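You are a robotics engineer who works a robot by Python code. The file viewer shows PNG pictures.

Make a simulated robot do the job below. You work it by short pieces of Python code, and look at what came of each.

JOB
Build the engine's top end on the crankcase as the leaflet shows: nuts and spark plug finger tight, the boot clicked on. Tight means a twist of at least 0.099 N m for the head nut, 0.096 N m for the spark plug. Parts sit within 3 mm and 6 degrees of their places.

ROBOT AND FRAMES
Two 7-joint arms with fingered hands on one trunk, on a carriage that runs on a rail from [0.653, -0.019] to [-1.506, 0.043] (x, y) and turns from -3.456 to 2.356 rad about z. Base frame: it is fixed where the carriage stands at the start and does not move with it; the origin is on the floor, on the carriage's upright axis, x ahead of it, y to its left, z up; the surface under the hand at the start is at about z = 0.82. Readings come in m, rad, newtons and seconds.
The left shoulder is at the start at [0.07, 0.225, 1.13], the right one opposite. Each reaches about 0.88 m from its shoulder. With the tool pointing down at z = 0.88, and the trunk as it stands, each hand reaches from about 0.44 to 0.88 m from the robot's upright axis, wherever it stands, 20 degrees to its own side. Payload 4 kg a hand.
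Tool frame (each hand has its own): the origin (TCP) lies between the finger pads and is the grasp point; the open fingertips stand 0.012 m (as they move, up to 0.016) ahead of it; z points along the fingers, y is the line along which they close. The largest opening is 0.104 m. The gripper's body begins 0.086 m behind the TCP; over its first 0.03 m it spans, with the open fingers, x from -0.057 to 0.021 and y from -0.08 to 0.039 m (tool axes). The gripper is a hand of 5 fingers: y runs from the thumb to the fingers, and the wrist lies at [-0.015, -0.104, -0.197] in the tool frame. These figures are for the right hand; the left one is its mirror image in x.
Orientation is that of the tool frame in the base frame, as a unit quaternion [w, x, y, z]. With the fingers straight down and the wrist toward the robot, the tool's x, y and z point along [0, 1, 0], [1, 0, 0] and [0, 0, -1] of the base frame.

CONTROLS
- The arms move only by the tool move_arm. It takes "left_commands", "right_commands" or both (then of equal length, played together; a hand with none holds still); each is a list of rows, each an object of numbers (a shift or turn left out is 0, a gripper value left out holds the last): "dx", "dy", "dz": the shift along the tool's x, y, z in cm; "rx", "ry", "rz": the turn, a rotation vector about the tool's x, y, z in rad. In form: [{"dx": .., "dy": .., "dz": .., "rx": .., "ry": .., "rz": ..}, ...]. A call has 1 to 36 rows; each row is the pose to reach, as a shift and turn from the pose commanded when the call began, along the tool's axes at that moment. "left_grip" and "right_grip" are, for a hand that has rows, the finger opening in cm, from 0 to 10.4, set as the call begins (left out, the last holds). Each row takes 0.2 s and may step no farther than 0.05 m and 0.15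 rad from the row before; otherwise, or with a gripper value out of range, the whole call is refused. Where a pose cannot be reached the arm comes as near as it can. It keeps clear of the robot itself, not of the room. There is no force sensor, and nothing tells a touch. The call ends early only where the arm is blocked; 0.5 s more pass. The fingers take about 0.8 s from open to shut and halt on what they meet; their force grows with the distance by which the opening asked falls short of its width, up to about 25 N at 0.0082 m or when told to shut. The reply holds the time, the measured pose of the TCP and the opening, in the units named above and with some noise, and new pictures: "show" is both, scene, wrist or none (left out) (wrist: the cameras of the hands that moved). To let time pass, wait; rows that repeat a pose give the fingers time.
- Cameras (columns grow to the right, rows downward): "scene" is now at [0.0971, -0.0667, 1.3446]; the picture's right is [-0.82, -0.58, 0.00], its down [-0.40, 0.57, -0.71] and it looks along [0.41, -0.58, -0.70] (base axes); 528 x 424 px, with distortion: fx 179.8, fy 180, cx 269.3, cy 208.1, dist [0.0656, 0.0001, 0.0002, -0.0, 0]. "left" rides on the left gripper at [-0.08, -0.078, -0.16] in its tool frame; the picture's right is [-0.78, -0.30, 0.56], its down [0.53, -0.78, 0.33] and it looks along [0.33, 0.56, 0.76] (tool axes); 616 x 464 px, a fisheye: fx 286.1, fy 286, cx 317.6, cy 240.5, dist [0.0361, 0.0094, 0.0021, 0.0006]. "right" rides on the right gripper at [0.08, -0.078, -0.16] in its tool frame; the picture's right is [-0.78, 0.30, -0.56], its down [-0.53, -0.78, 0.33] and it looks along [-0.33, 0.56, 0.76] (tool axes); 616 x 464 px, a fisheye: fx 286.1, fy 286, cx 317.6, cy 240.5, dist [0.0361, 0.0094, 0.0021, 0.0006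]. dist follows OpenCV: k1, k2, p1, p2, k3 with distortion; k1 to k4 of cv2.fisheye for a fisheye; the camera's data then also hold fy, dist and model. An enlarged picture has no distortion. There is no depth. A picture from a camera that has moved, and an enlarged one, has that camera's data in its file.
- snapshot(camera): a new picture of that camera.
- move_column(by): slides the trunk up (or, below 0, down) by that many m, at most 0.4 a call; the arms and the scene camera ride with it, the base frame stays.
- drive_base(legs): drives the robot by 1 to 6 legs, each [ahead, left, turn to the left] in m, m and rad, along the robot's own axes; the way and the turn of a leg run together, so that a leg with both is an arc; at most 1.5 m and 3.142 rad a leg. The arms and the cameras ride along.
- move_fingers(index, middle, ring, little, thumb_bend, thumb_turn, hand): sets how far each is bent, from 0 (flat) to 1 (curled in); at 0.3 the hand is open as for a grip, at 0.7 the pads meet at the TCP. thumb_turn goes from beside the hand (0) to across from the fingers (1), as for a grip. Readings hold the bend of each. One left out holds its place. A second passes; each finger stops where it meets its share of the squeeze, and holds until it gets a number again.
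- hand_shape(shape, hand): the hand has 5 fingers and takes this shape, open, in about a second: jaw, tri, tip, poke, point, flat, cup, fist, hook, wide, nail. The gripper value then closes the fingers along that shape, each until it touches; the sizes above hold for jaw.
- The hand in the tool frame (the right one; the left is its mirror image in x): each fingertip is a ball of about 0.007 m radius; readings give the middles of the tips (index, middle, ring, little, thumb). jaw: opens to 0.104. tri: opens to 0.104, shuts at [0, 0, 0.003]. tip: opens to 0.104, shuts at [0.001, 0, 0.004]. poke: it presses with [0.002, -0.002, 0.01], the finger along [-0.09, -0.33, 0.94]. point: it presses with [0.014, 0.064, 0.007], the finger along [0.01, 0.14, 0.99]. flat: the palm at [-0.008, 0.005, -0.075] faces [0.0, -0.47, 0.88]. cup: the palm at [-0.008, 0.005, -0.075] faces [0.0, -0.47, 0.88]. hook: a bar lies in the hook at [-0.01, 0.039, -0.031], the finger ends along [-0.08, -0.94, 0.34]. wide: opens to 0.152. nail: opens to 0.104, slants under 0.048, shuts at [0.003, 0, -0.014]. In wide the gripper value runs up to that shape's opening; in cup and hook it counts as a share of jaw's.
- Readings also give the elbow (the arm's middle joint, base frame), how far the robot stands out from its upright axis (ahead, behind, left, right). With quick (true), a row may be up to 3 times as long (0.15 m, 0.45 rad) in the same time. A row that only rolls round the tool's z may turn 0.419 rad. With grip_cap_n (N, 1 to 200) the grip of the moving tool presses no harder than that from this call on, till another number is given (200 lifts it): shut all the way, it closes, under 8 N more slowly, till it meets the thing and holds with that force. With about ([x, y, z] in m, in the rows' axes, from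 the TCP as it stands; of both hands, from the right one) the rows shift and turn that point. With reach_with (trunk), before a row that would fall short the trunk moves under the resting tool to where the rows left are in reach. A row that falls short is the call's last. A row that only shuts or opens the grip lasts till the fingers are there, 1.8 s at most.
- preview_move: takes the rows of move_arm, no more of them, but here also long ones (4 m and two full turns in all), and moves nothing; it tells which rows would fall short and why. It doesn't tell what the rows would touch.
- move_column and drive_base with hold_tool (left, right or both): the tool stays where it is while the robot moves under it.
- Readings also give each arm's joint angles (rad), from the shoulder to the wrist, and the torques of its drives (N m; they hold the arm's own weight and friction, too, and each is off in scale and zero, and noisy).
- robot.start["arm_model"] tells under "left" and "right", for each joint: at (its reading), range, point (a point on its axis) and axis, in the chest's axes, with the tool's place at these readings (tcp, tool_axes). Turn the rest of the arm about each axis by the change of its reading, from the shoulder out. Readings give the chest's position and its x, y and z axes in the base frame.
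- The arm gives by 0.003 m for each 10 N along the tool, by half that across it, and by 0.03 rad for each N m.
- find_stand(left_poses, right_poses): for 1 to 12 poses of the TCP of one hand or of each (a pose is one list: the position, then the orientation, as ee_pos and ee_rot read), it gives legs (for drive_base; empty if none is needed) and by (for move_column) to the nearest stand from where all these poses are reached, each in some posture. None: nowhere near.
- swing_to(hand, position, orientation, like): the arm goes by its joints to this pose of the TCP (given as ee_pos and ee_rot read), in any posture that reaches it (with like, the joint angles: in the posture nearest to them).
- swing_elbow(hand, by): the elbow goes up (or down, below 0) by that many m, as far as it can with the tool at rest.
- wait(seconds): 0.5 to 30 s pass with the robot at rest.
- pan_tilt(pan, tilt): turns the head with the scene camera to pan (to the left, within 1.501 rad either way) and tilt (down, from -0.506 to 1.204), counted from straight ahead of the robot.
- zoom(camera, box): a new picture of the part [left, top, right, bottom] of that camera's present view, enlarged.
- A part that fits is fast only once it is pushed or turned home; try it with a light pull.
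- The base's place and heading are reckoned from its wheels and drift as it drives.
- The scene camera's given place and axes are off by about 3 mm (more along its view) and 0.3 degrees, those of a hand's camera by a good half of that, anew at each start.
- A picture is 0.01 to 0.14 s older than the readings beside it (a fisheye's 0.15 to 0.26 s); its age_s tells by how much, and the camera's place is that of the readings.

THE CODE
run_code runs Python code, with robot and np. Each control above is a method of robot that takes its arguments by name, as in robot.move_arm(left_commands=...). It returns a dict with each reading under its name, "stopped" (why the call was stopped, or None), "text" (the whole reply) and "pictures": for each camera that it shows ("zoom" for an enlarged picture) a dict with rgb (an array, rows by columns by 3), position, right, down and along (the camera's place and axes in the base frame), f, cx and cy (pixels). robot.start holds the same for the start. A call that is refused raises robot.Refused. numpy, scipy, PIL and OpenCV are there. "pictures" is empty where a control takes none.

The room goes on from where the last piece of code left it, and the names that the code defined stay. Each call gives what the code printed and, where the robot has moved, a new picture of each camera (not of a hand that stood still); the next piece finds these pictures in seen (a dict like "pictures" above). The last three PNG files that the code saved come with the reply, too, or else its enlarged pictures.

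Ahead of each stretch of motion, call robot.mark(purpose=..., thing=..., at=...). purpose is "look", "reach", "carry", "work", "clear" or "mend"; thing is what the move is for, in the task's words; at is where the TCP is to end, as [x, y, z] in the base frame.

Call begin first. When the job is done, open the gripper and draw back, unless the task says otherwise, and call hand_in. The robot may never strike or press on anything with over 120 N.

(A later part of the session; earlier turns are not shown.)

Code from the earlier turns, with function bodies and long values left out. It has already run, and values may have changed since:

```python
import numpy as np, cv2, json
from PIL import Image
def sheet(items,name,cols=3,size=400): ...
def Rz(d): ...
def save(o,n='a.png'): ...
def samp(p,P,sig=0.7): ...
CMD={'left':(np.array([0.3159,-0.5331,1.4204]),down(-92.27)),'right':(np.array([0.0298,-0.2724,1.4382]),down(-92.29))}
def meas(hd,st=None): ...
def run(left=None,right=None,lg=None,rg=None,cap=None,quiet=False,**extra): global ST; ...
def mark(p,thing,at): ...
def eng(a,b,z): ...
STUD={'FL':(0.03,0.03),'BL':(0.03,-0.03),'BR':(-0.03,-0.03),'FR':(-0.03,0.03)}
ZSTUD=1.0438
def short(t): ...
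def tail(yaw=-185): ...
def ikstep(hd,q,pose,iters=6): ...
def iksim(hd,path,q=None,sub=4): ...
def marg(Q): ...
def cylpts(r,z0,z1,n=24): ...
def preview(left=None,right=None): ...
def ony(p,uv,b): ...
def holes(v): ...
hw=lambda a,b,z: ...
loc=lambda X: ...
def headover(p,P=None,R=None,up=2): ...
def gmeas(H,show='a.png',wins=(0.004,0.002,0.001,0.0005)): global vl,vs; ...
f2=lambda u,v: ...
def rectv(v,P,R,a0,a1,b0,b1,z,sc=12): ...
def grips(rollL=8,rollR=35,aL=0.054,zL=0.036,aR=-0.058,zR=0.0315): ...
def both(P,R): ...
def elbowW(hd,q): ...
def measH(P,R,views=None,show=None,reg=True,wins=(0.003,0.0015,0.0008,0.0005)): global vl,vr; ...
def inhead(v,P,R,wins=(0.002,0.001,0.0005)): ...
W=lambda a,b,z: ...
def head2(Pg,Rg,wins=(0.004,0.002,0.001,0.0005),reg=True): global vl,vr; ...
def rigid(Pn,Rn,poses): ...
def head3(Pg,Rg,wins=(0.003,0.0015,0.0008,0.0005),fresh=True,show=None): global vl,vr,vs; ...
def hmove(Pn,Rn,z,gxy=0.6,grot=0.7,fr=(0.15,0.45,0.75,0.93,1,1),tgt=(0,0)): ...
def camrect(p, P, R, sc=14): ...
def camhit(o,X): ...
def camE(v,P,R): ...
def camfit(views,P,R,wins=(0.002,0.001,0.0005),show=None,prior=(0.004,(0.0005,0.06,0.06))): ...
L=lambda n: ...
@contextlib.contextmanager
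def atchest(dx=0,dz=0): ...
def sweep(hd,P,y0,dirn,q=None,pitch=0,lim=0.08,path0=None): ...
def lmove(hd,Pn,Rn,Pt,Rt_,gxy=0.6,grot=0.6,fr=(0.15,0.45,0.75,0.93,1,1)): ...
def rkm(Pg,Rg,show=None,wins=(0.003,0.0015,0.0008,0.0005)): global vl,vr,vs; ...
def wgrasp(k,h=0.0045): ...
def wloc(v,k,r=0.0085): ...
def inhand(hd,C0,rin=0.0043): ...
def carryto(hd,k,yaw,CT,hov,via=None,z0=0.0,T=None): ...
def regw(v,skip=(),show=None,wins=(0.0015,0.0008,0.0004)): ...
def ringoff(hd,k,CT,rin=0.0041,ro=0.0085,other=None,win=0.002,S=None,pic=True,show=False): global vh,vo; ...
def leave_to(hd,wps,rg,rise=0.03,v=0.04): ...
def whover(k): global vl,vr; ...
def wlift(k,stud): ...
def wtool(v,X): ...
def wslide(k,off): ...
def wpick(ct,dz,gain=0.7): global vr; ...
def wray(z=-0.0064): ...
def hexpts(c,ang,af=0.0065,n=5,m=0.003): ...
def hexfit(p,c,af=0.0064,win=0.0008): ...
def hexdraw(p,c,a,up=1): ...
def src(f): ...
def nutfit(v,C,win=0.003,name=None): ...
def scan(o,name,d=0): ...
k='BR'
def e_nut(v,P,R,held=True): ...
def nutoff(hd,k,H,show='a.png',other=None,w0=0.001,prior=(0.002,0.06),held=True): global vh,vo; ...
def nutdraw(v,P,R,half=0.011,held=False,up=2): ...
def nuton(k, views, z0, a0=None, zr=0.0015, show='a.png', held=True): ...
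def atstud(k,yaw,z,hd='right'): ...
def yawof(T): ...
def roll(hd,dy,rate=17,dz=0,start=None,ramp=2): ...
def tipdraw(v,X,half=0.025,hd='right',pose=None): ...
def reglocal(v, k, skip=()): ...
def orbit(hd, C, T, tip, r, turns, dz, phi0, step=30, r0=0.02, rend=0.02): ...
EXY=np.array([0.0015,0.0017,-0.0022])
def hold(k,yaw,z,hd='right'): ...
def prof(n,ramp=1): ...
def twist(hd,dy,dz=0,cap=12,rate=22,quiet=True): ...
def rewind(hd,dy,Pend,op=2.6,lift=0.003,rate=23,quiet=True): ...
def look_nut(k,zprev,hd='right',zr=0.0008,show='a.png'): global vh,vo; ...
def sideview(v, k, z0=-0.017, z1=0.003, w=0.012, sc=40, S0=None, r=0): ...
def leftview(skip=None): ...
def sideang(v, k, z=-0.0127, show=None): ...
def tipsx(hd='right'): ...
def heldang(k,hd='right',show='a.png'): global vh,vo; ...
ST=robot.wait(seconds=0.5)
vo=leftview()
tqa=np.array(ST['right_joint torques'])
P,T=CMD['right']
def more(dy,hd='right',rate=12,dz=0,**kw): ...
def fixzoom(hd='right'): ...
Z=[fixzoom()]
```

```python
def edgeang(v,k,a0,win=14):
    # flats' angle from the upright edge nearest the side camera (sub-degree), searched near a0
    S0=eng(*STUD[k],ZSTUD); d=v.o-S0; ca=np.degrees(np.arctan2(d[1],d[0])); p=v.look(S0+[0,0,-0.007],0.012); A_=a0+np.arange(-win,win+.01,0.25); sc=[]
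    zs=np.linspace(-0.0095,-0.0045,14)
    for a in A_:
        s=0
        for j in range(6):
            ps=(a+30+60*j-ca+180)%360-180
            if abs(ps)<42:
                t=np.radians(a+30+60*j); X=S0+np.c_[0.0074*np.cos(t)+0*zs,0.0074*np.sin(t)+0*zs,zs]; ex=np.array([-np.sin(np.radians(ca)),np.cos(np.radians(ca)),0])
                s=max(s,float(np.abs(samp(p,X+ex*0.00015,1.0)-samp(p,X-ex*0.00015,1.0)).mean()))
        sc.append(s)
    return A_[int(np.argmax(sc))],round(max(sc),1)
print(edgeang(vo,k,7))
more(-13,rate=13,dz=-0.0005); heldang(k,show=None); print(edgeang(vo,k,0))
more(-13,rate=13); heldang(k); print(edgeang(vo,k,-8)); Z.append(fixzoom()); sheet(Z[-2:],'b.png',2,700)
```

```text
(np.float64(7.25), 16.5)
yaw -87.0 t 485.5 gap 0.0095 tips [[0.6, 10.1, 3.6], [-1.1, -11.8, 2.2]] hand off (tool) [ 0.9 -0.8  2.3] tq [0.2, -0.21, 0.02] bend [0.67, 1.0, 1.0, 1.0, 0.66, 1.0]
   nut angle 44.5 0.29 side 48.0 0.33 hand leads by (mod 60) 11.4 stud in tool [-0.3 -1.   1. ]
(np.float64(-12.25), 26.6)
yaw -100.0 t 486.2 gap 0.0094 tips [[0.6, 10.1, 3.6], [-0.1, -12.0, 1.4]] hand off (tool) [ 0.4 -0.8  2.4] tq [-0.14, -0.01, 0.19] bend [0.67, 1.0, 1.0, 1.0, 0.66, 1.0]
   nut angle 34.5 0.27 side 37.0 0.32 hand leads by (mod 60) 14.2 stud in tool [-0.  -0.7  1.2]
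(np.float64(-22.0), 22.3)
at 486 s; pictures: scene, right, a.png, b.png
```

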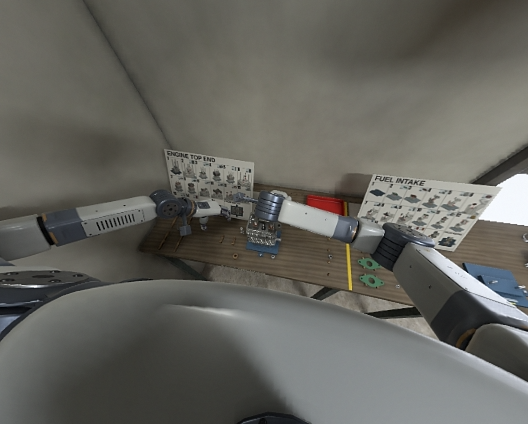

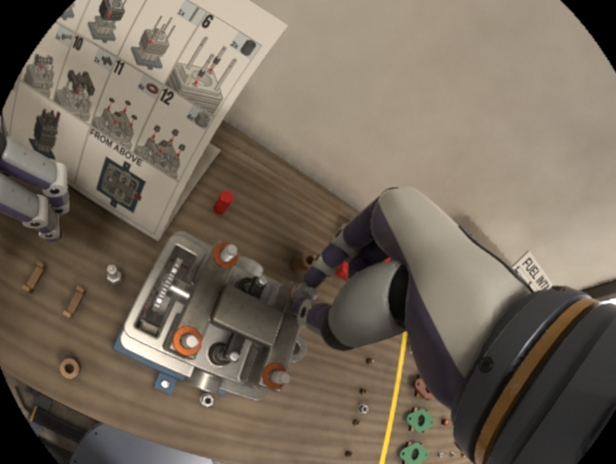

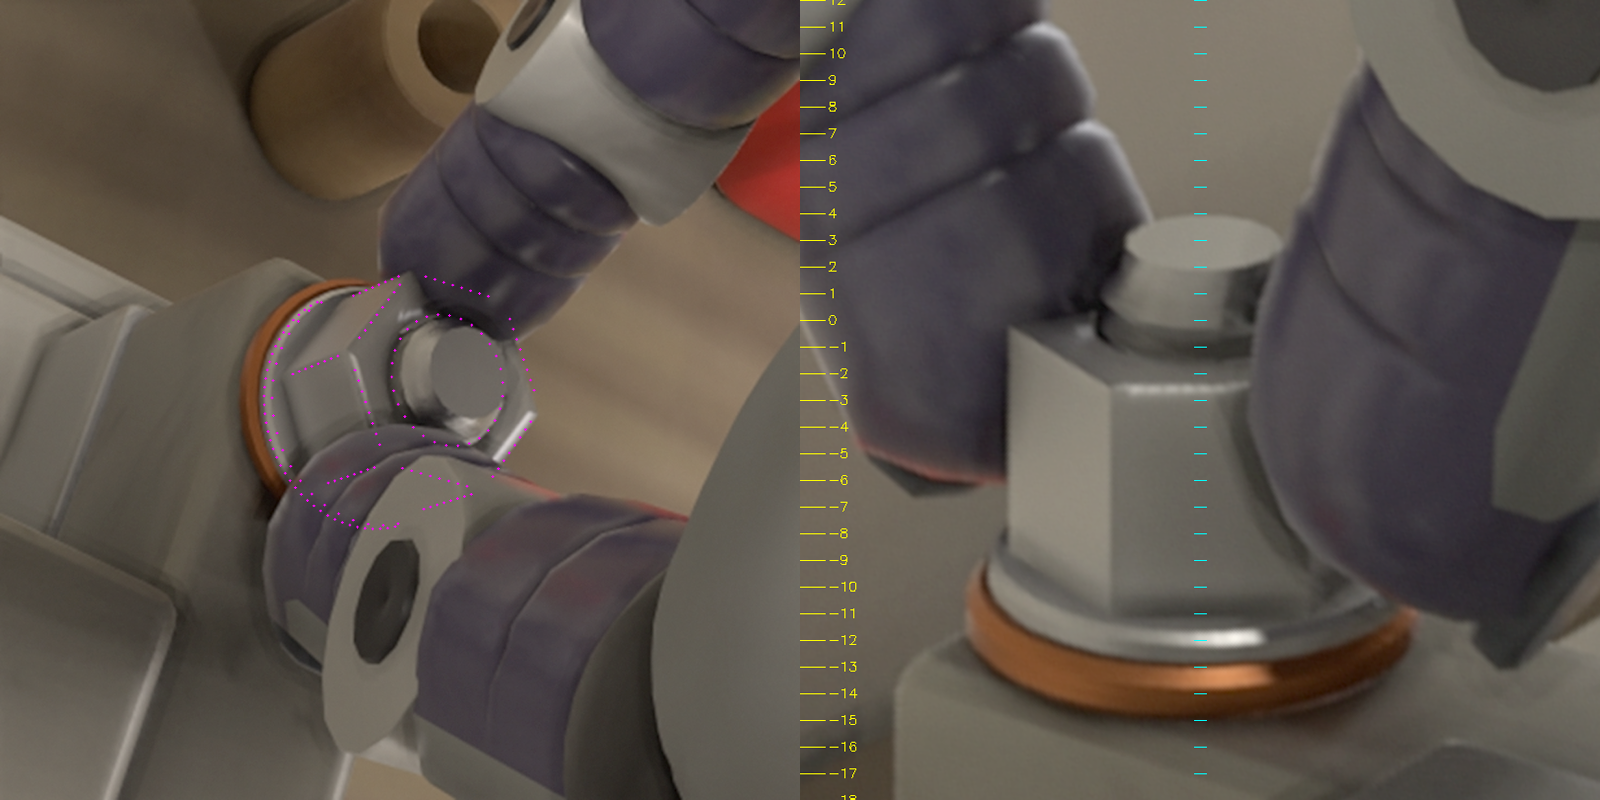

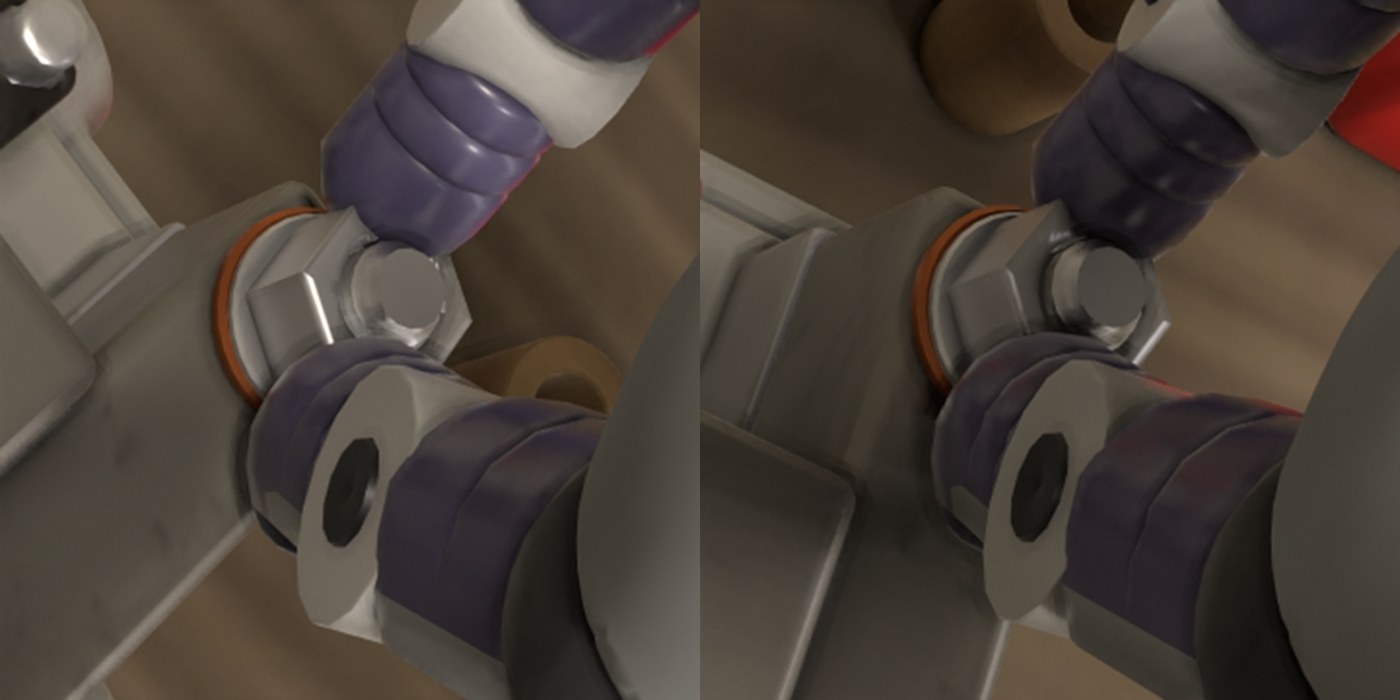

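```python
Pg=CMD['right'][0].copy(); print(Pg+EXY)
mark('work','head nut',Pg)
rewind('right',137,Pg,op=2.4,lift=0.002); vo=leftview(); print(edgeang(vo,k,37)); heldang(k,show=None)
twist('right',-40,cap=15,rate=20); heldang(k); Z.append(fixzoom()); sheet(Z[-2:],'b.png',2,700)
```

```text
[ 0.4544 -0.4926  1.0438]
back to 37 t 489.1
(np.float64(31.25), 1.5)
   nut angle 35.5 0.41 side 31.5 0.17 hand leads by (mod 60) -1.6 stud in tool [ 0.7 -1.1 -0.7]
twist to -3 t 491.1 gap 0.0042 tips [[7.1, -6.0, -3.0], [-4.5, -2.8, 0.3]] tq [0.13, 2.34, 0.0]
   nut angle 48.0 0.23 side 36.0 0.23 hand leads by (mod 60) -8.8 stud in tool [ 1.5  0.8 -2. ]
at 491 s; pictures: scene, right, a.png, b.png
```

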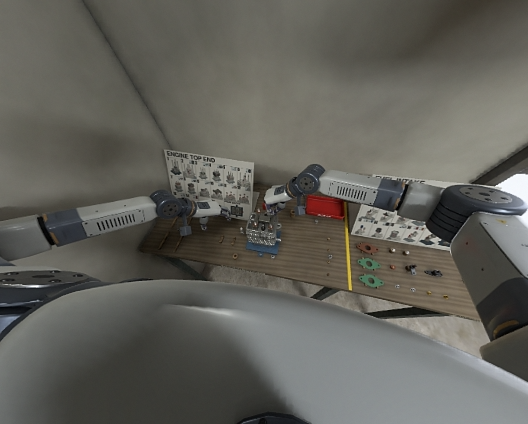

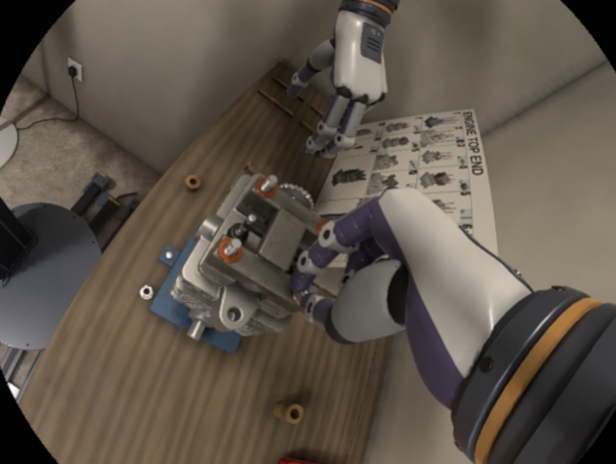

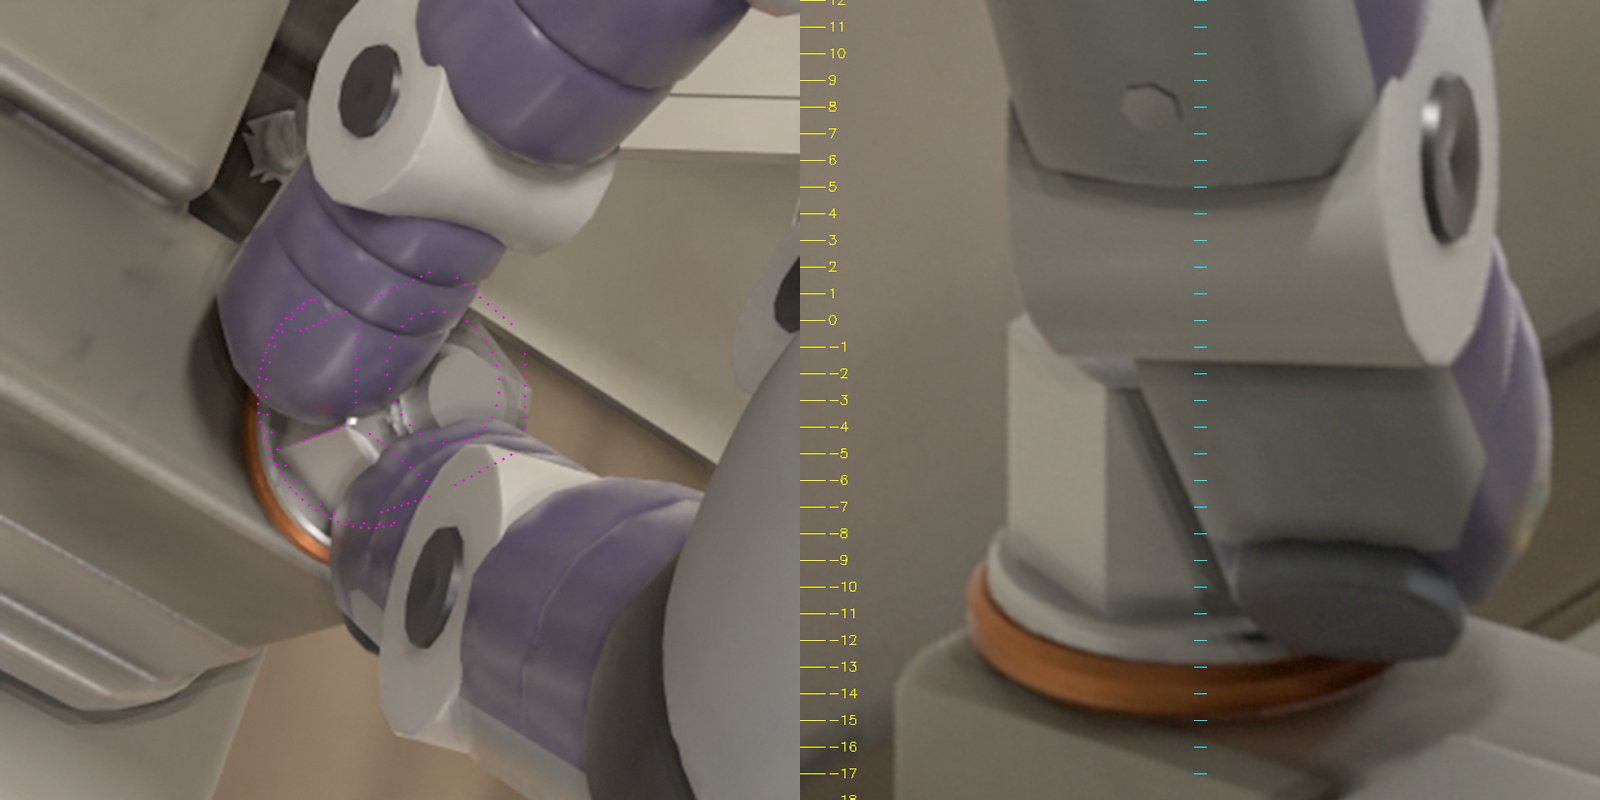

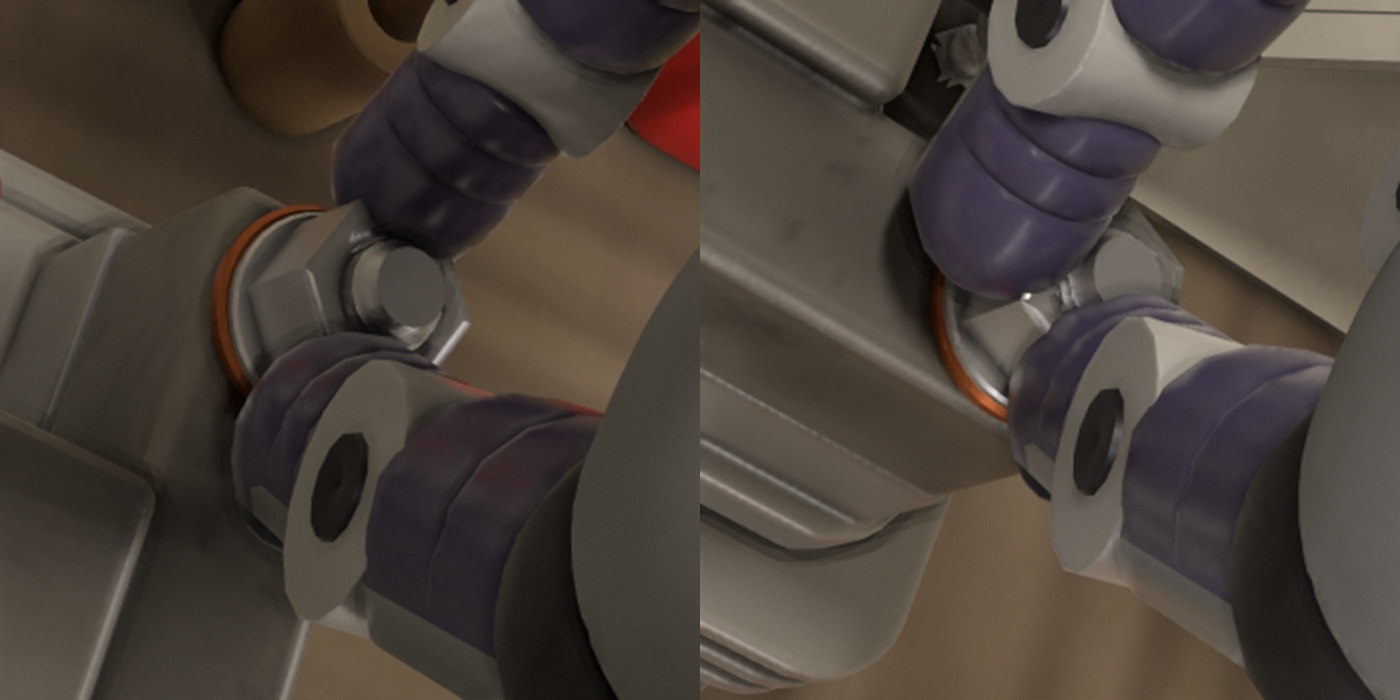

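```python
P,T=CMD['right']
mark('mend','head nut',P+[0,0,0.002])
run(right=[(P+[0,0,0.002],T),(P+[0,0,0.002],T@Rz(10)),(P+[0,0,0.002],T@Rz(20))],rg=2.2,cap=200,quiet=True); print(ST['t'],tipsx(),meas('right')[0]); a_=heldang(k); print(edgeang(vo,k,36)); im0=np.array(Image.open('a.png'))
mark('work','head nut',CMD['right'][0])
P,T=CMD['right']
run(right=[(P,T)],rg=0,cap=14,quiet=True); print(ST['t'],ST['right_finger_gap'],tipsx(),ST['right_joint torques'][4:],meas('right')[0]); heldang(k,show='b.png'); save(im0,'a.png')
```

```text
492.2 [[3.1, 3.8, -0.6], [0.4, -19.2, 3.3]] [ 0.4499 -0.4823  1.0432]
   nut angle 5.5 0.24 side 1.5 0.21 hand leads by (mod 60) 28.1 stud in tool [-10.2   7.9  -0.3]
(np.float64(22.5), 5.5)
495.1 0.0106 [[1.5, 10.4, 3.3], [-1.3, -9.4, 2.1]] [0.71, 0.69, 0.3] [ 0.4522 -0.4972  1.0452]
   nut angle 7.0 0.31 side 9.0 0.31 hand leads by (mod 60) 29.9 stud in tool [3.5 0.2 1.3]
at 495 s; pictures: scene, right, b.png, a.png
```

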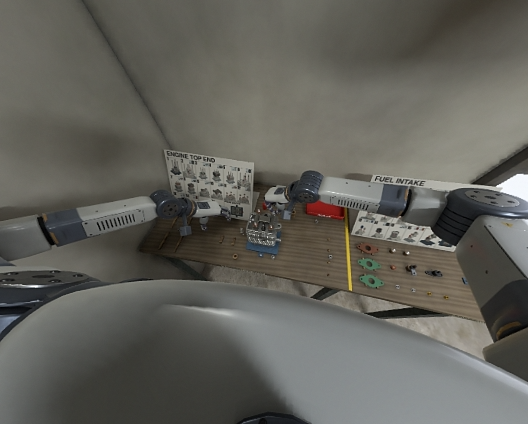

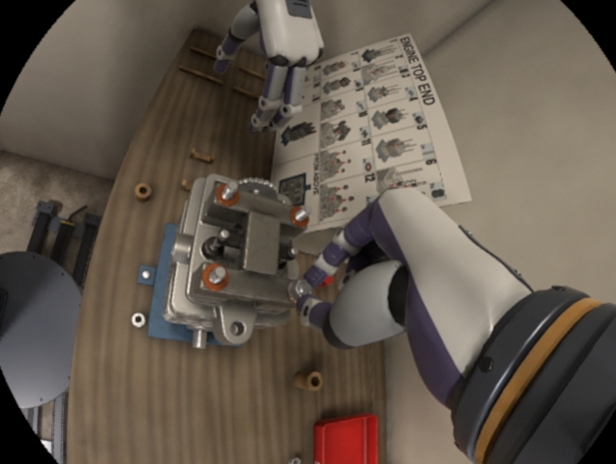

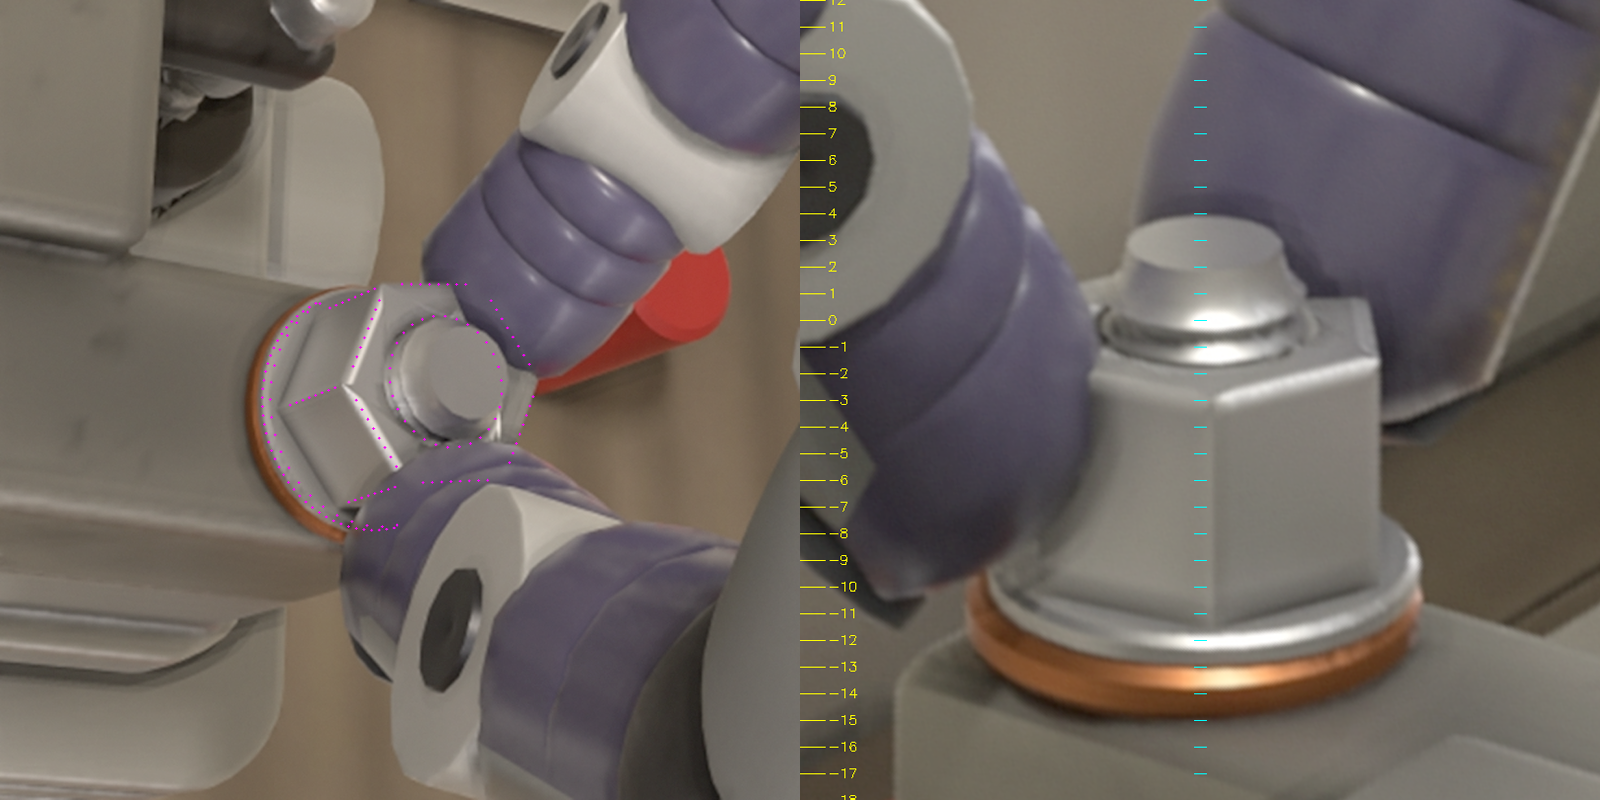

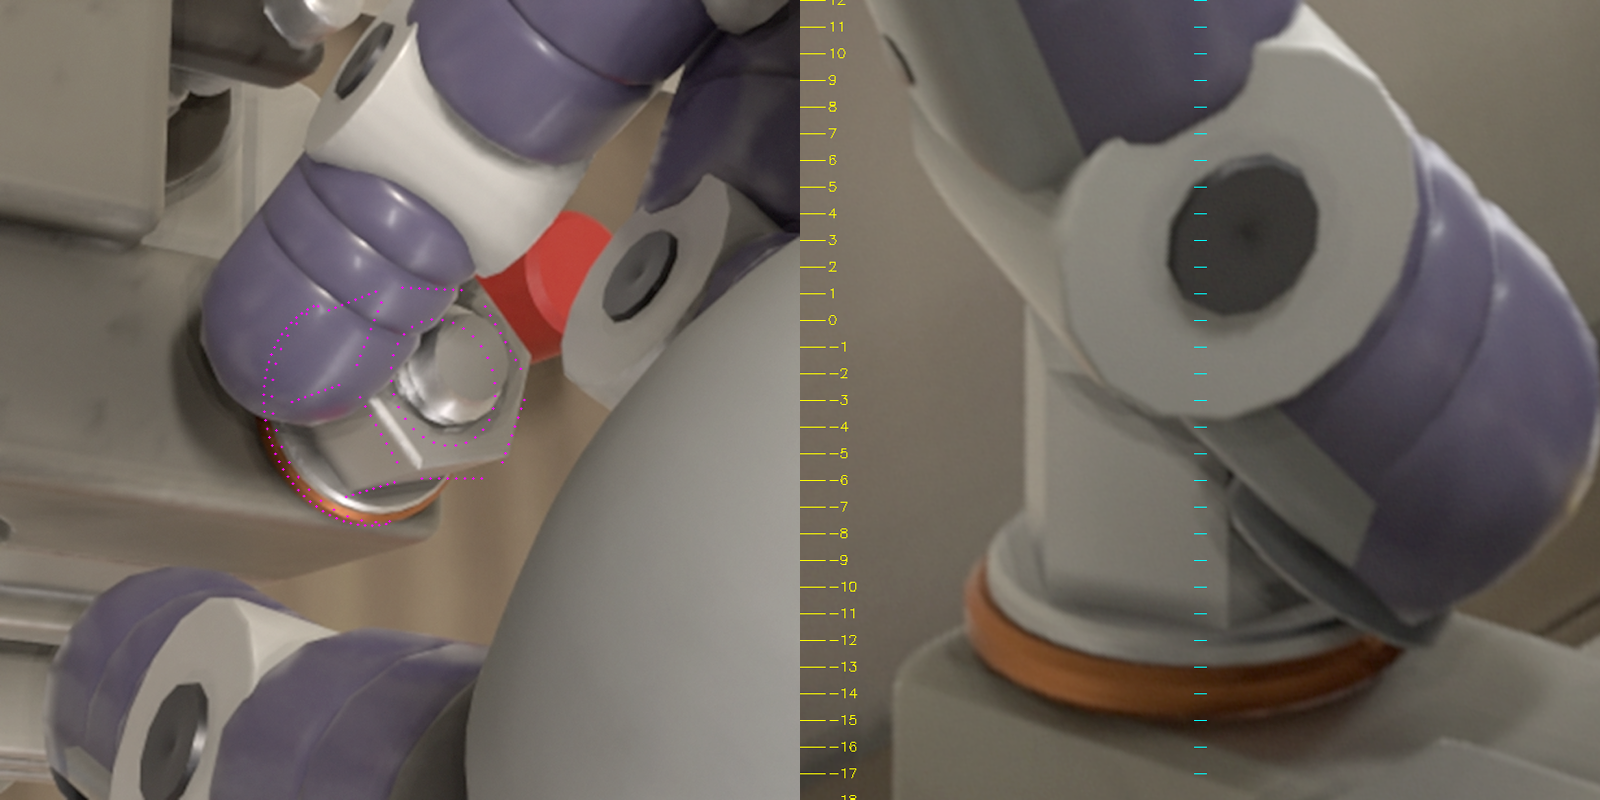

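```python
P,T=CMD['right']
run(right=[(P,T),(P,T@Rz(14)),(P,T@Rz(28))],rg=2.2,cap=200,quiet=True); print(ST['t'],tipsx(),meas('right')[0]); a_=heldang(k); print(edgeang(vo,k,8)); Z=[fixzoom()]
```

```text
496.8 [[0.1, 18.6, 3.8], [0.1, -18.2, 3.6]] [ 0.4537 -0.492   1.0445]
   nut angle 6.0 0.43 side 8.5 0.41 hand leads by (mod 60) -2.9 stud in tool [-0.6  0.4  1.2]
(np.float64(8.25), 14.2)
at 497 s; pictures: scene, right, a.png
```

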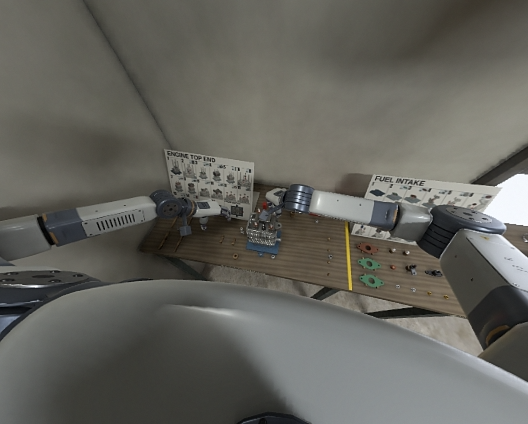

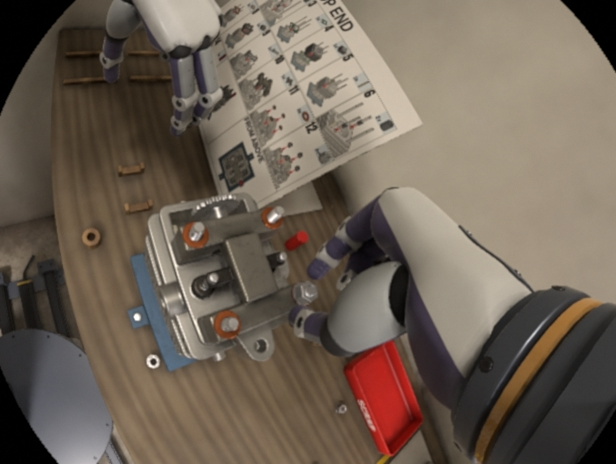

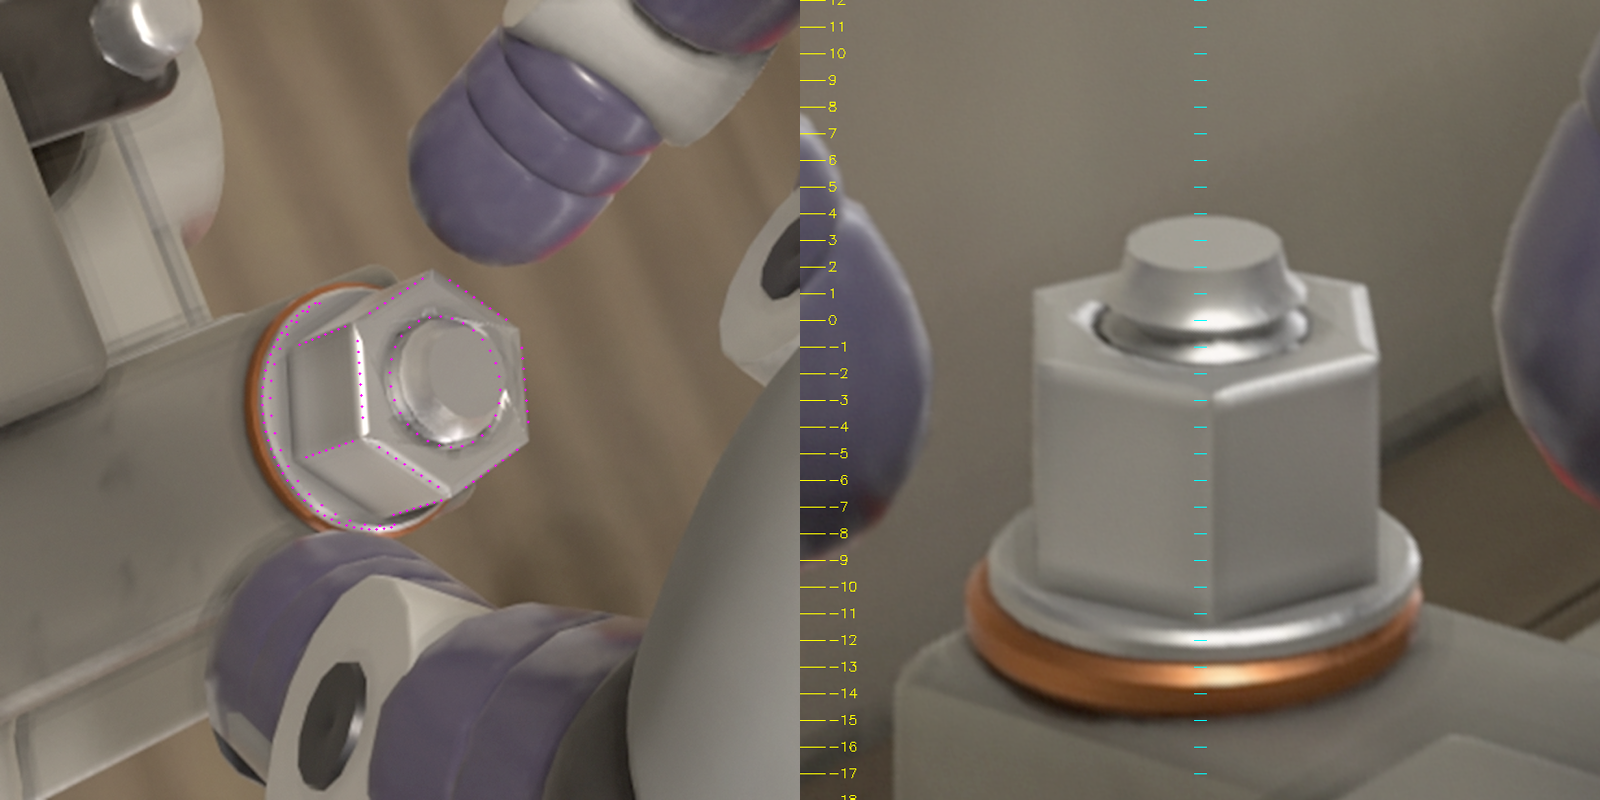

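```python
P,T=CMD['right']
mark('work','head nut',P)
run(right=[(P,T)],rg=0,cap=12,quiet=True); print(ST['t'],ST['right_finger_gap'],tipsx(),ST['right_joint torques'][4:],meas('right')[0],ST['right_bend']); heldang(k); print(edgeang(vo,k,8)); Z.append(fixzoom())
```

```text
498.8 0.0091 [[1.5, 11.5, 4.6], [0.5, -11.3, 2.4]] [-0.09, 0.63, 0.16] [ 0.4535 -0.4923  1.0446] [0.66, 0.99, 1.0, 1.0, 0.66, 1.0]
   nut angle 6.5 0.28 side 8.5 0.27 hand leads by (mod 60) -2.5 stud in tool [-0.2 -0.3  1.3]
(np.float64(8.5), 13.4)
at 499 s; pictures: scene, right, a.png
```

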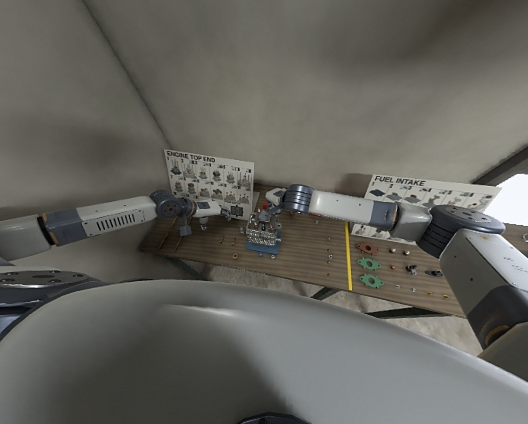

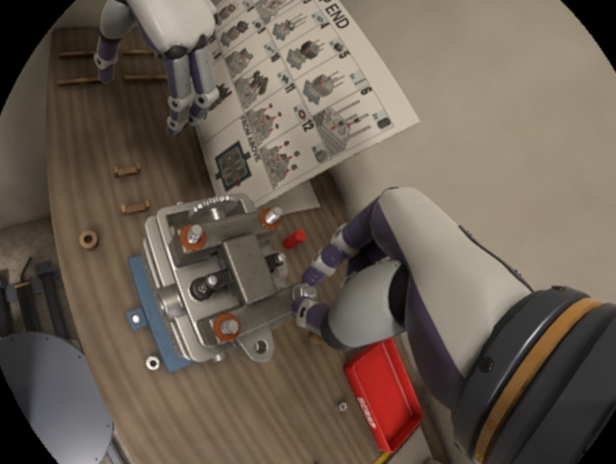

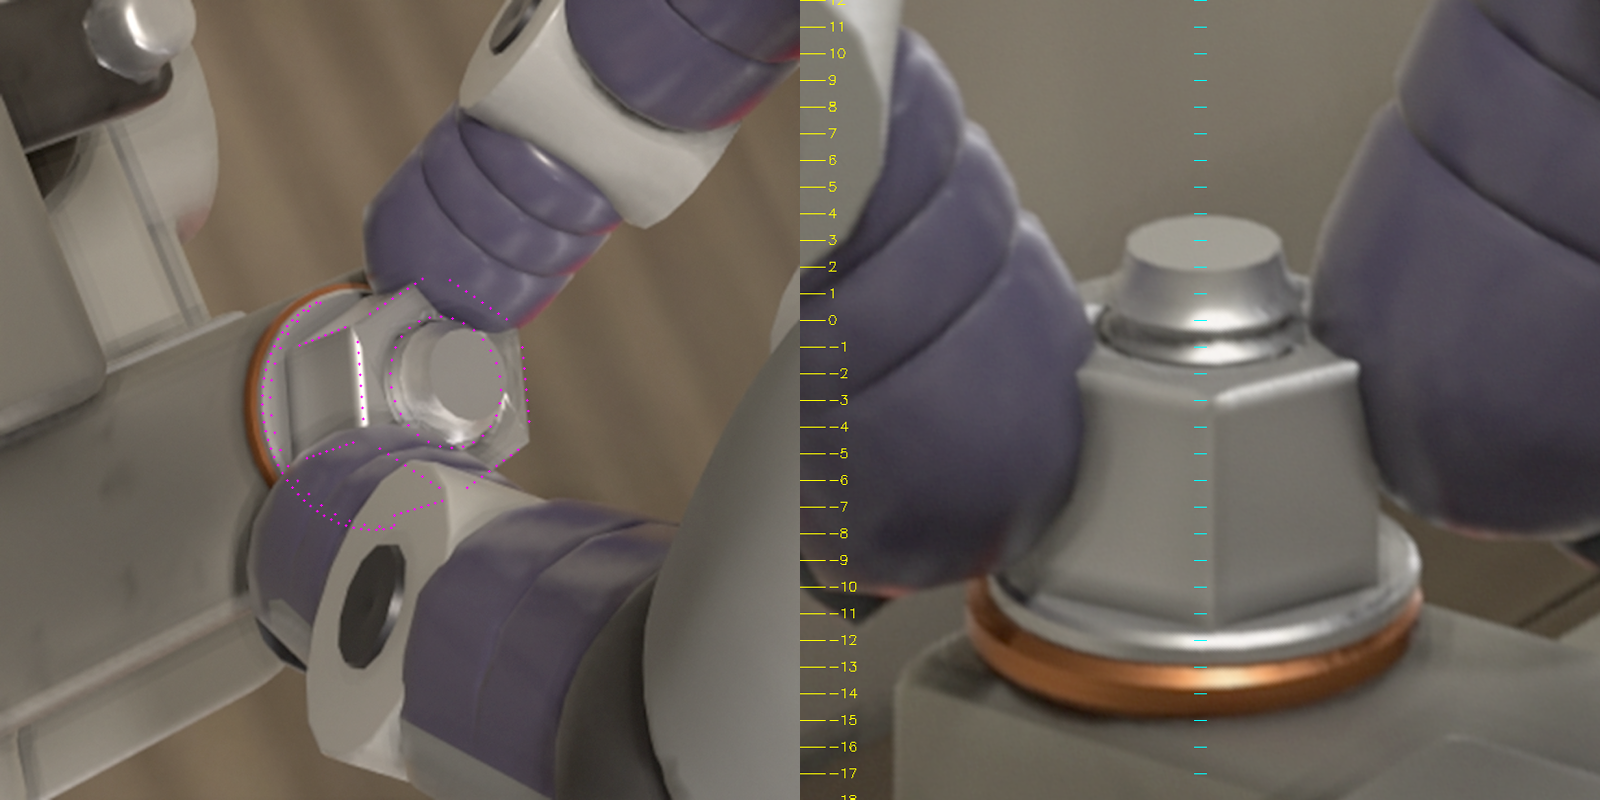

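```python
def fingers(**kw):
    global ST
    hd=kw.setdefault('hand','right'); ST=robot.move_fingers(**kw); Pm,Tm=meas(hd)
    print(kw,'t',ST['t'],ST['stopped'],'gap',ST[hd+'_finger_gap'],'shape',ST[hd+'_shape'],'tips',tipsx(hd),'hand off (tool)',np.round(Tm.T@(Pm-CMD[hd][0])*1000,1),'tq',ST[hd+'_joint torques'][4:],'bend',ST[hd+'_bend'])
    for l in ST['text'].split('\n'):
        if not l.startswith(('t:','left_','right_','trunk travel','robot x','stands out','chest','head pan')): print('  >',l)
fingers(thumb_turn=0.92); heldang(k); print(edgeang(vo,k,-2)); Z.append(fixzoom()); sheet(Z[-2:],'b.png',2,700)
```

```text
{'thumb_turn': 0.92, 'hand': 'right'} t 500.1 None gap 0.0005 shape fingers tips [[1.9, 7.0, 3.2], [14.0, -1.8, -2.2]] hand off (tool) [2.8 3.9 3.4] tq [0.44, -0.31, -0.06] bend [0.7, 1.0, 1.0, 1.0, 0.65, 0.95]
   nut angle 21.5 0.16 side 56.5 0.17 hand leads by (mod 60) 12.4 stud in tool [-1.8 -4.2  3. ]
(np.float64(-13.75), 3.7)
at 500 s; pictures: scene, right, a.png, b.png
```

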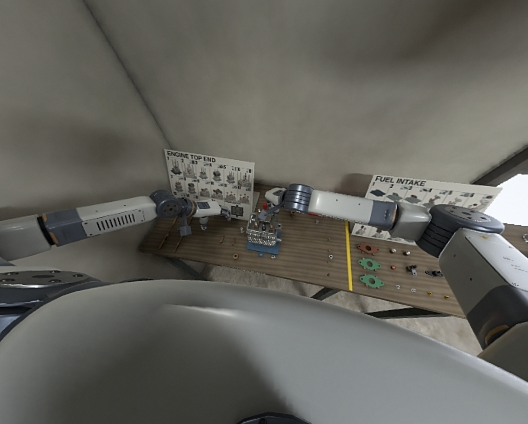

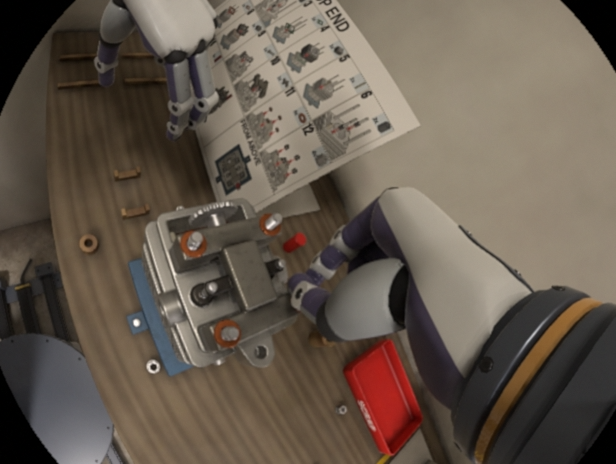

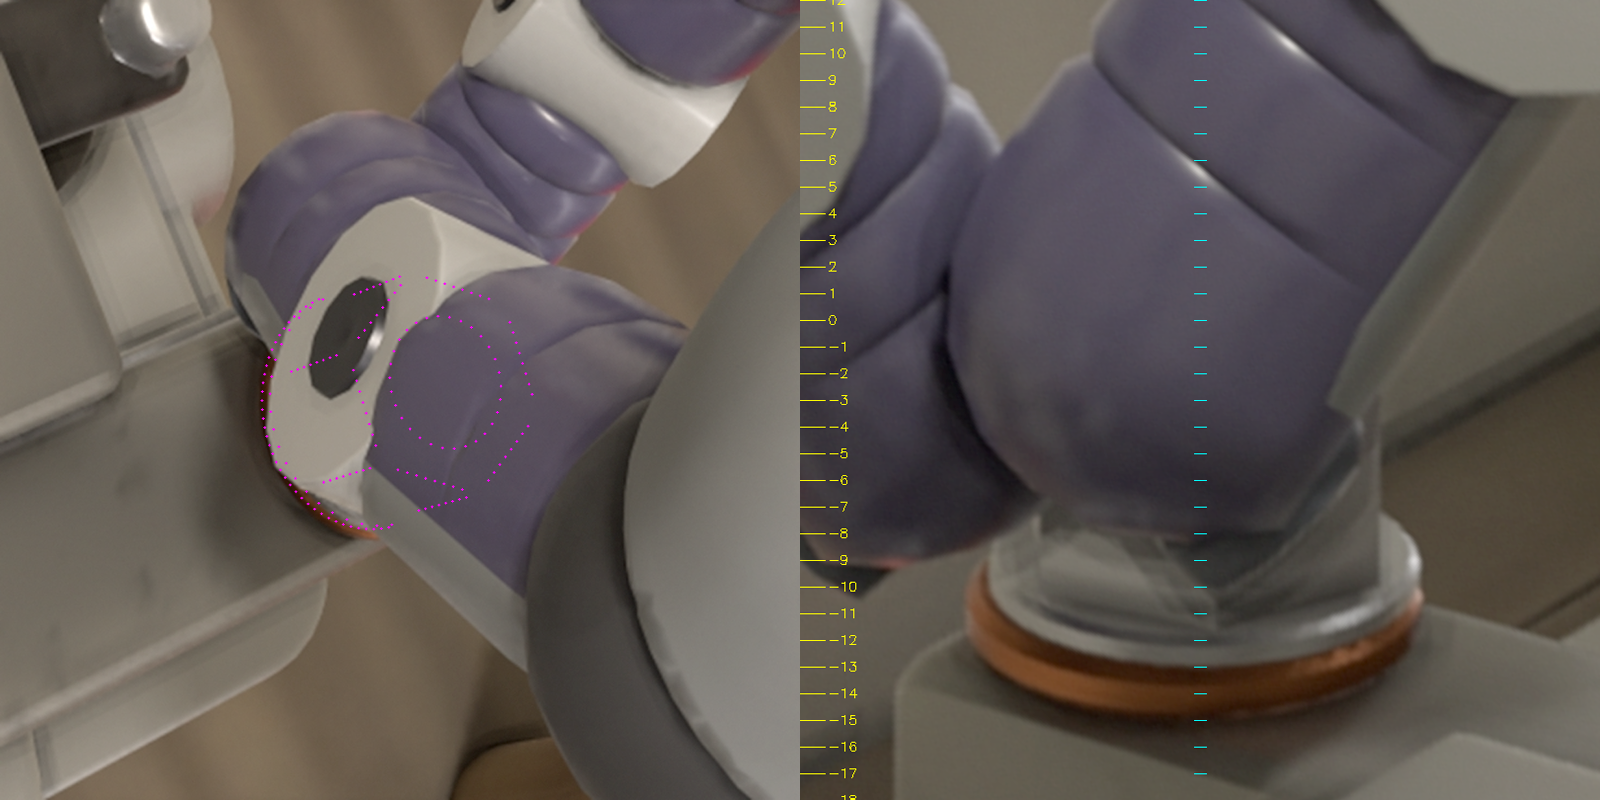

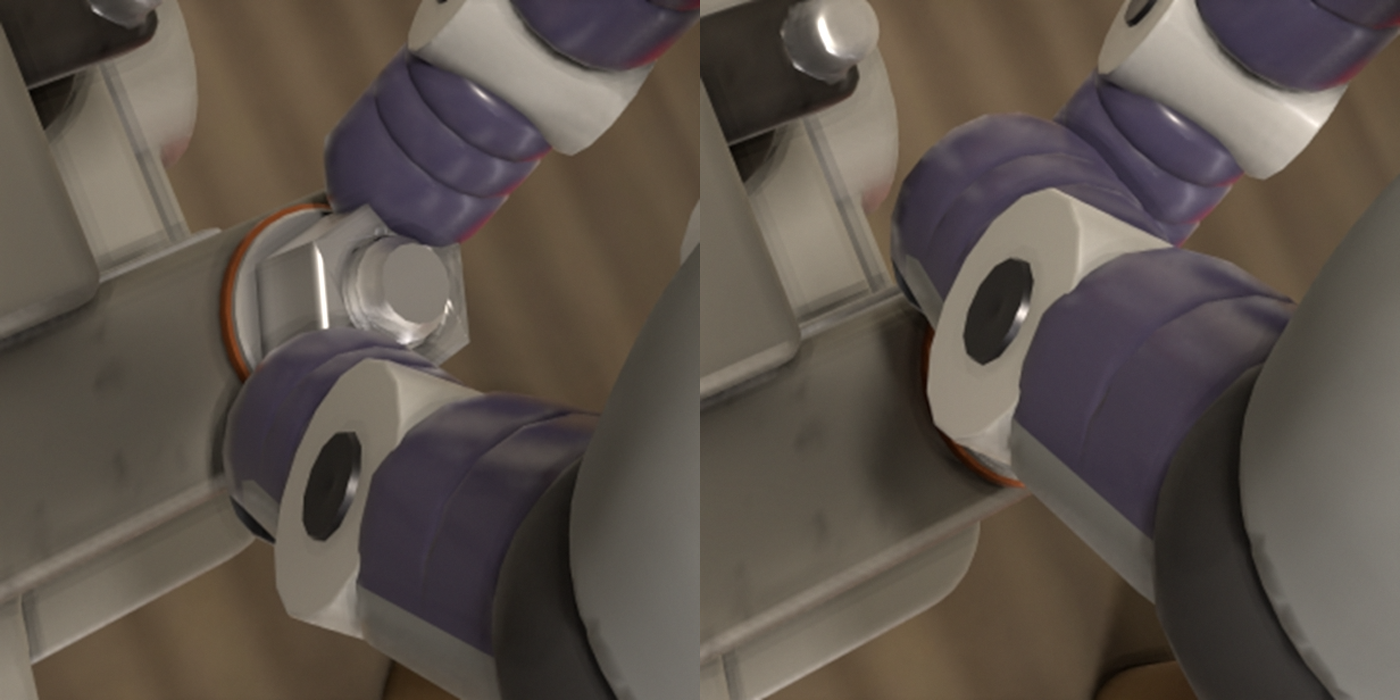

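```python
fingers(index=0.6,thumb_bend=0.56,thumb_turn=0.93); heldang(k); print(edgeang(vo,k,2)); Z.append(fixzoom()); sheet([Z[0],Z[-1]],'b.png',2,700); print(ST['right_fingertips'])
```

```text
{'index': 0.6, 'thumb_bend': 0.56, 'thumb_turn': 0.93, 'hand': 'right'} t 501.4 None gap 0.0331 shape fingers tips [[3.2, 20.1, 4.8], [10.2, -29.3, 3.0]] hand off (tool) [ 2.3 -0.3  4.5] tq [-0.32, 0.39, 0.09] bend [0.6, 1.0, 1.0, 1.0, 0.56, 0.95]
   nut angle 8.0 0.39 side 9.0 0.4 hand leads by (mod 60) -1.0 stud in tool [-1.  -0.3  0.8]
(np.float64(8.75), 12.2)
[[0.0032, 0.0201, 0.0048], [-0.0091, -0.0016, -0.0591], [-0.0254, -0.0068, -0.0641], [-0.0369, -0.0051, -0.07], [0.0102, -0.0293, 0.003]]
at 501 s; pictures: scene, right, a.png, b.png
```

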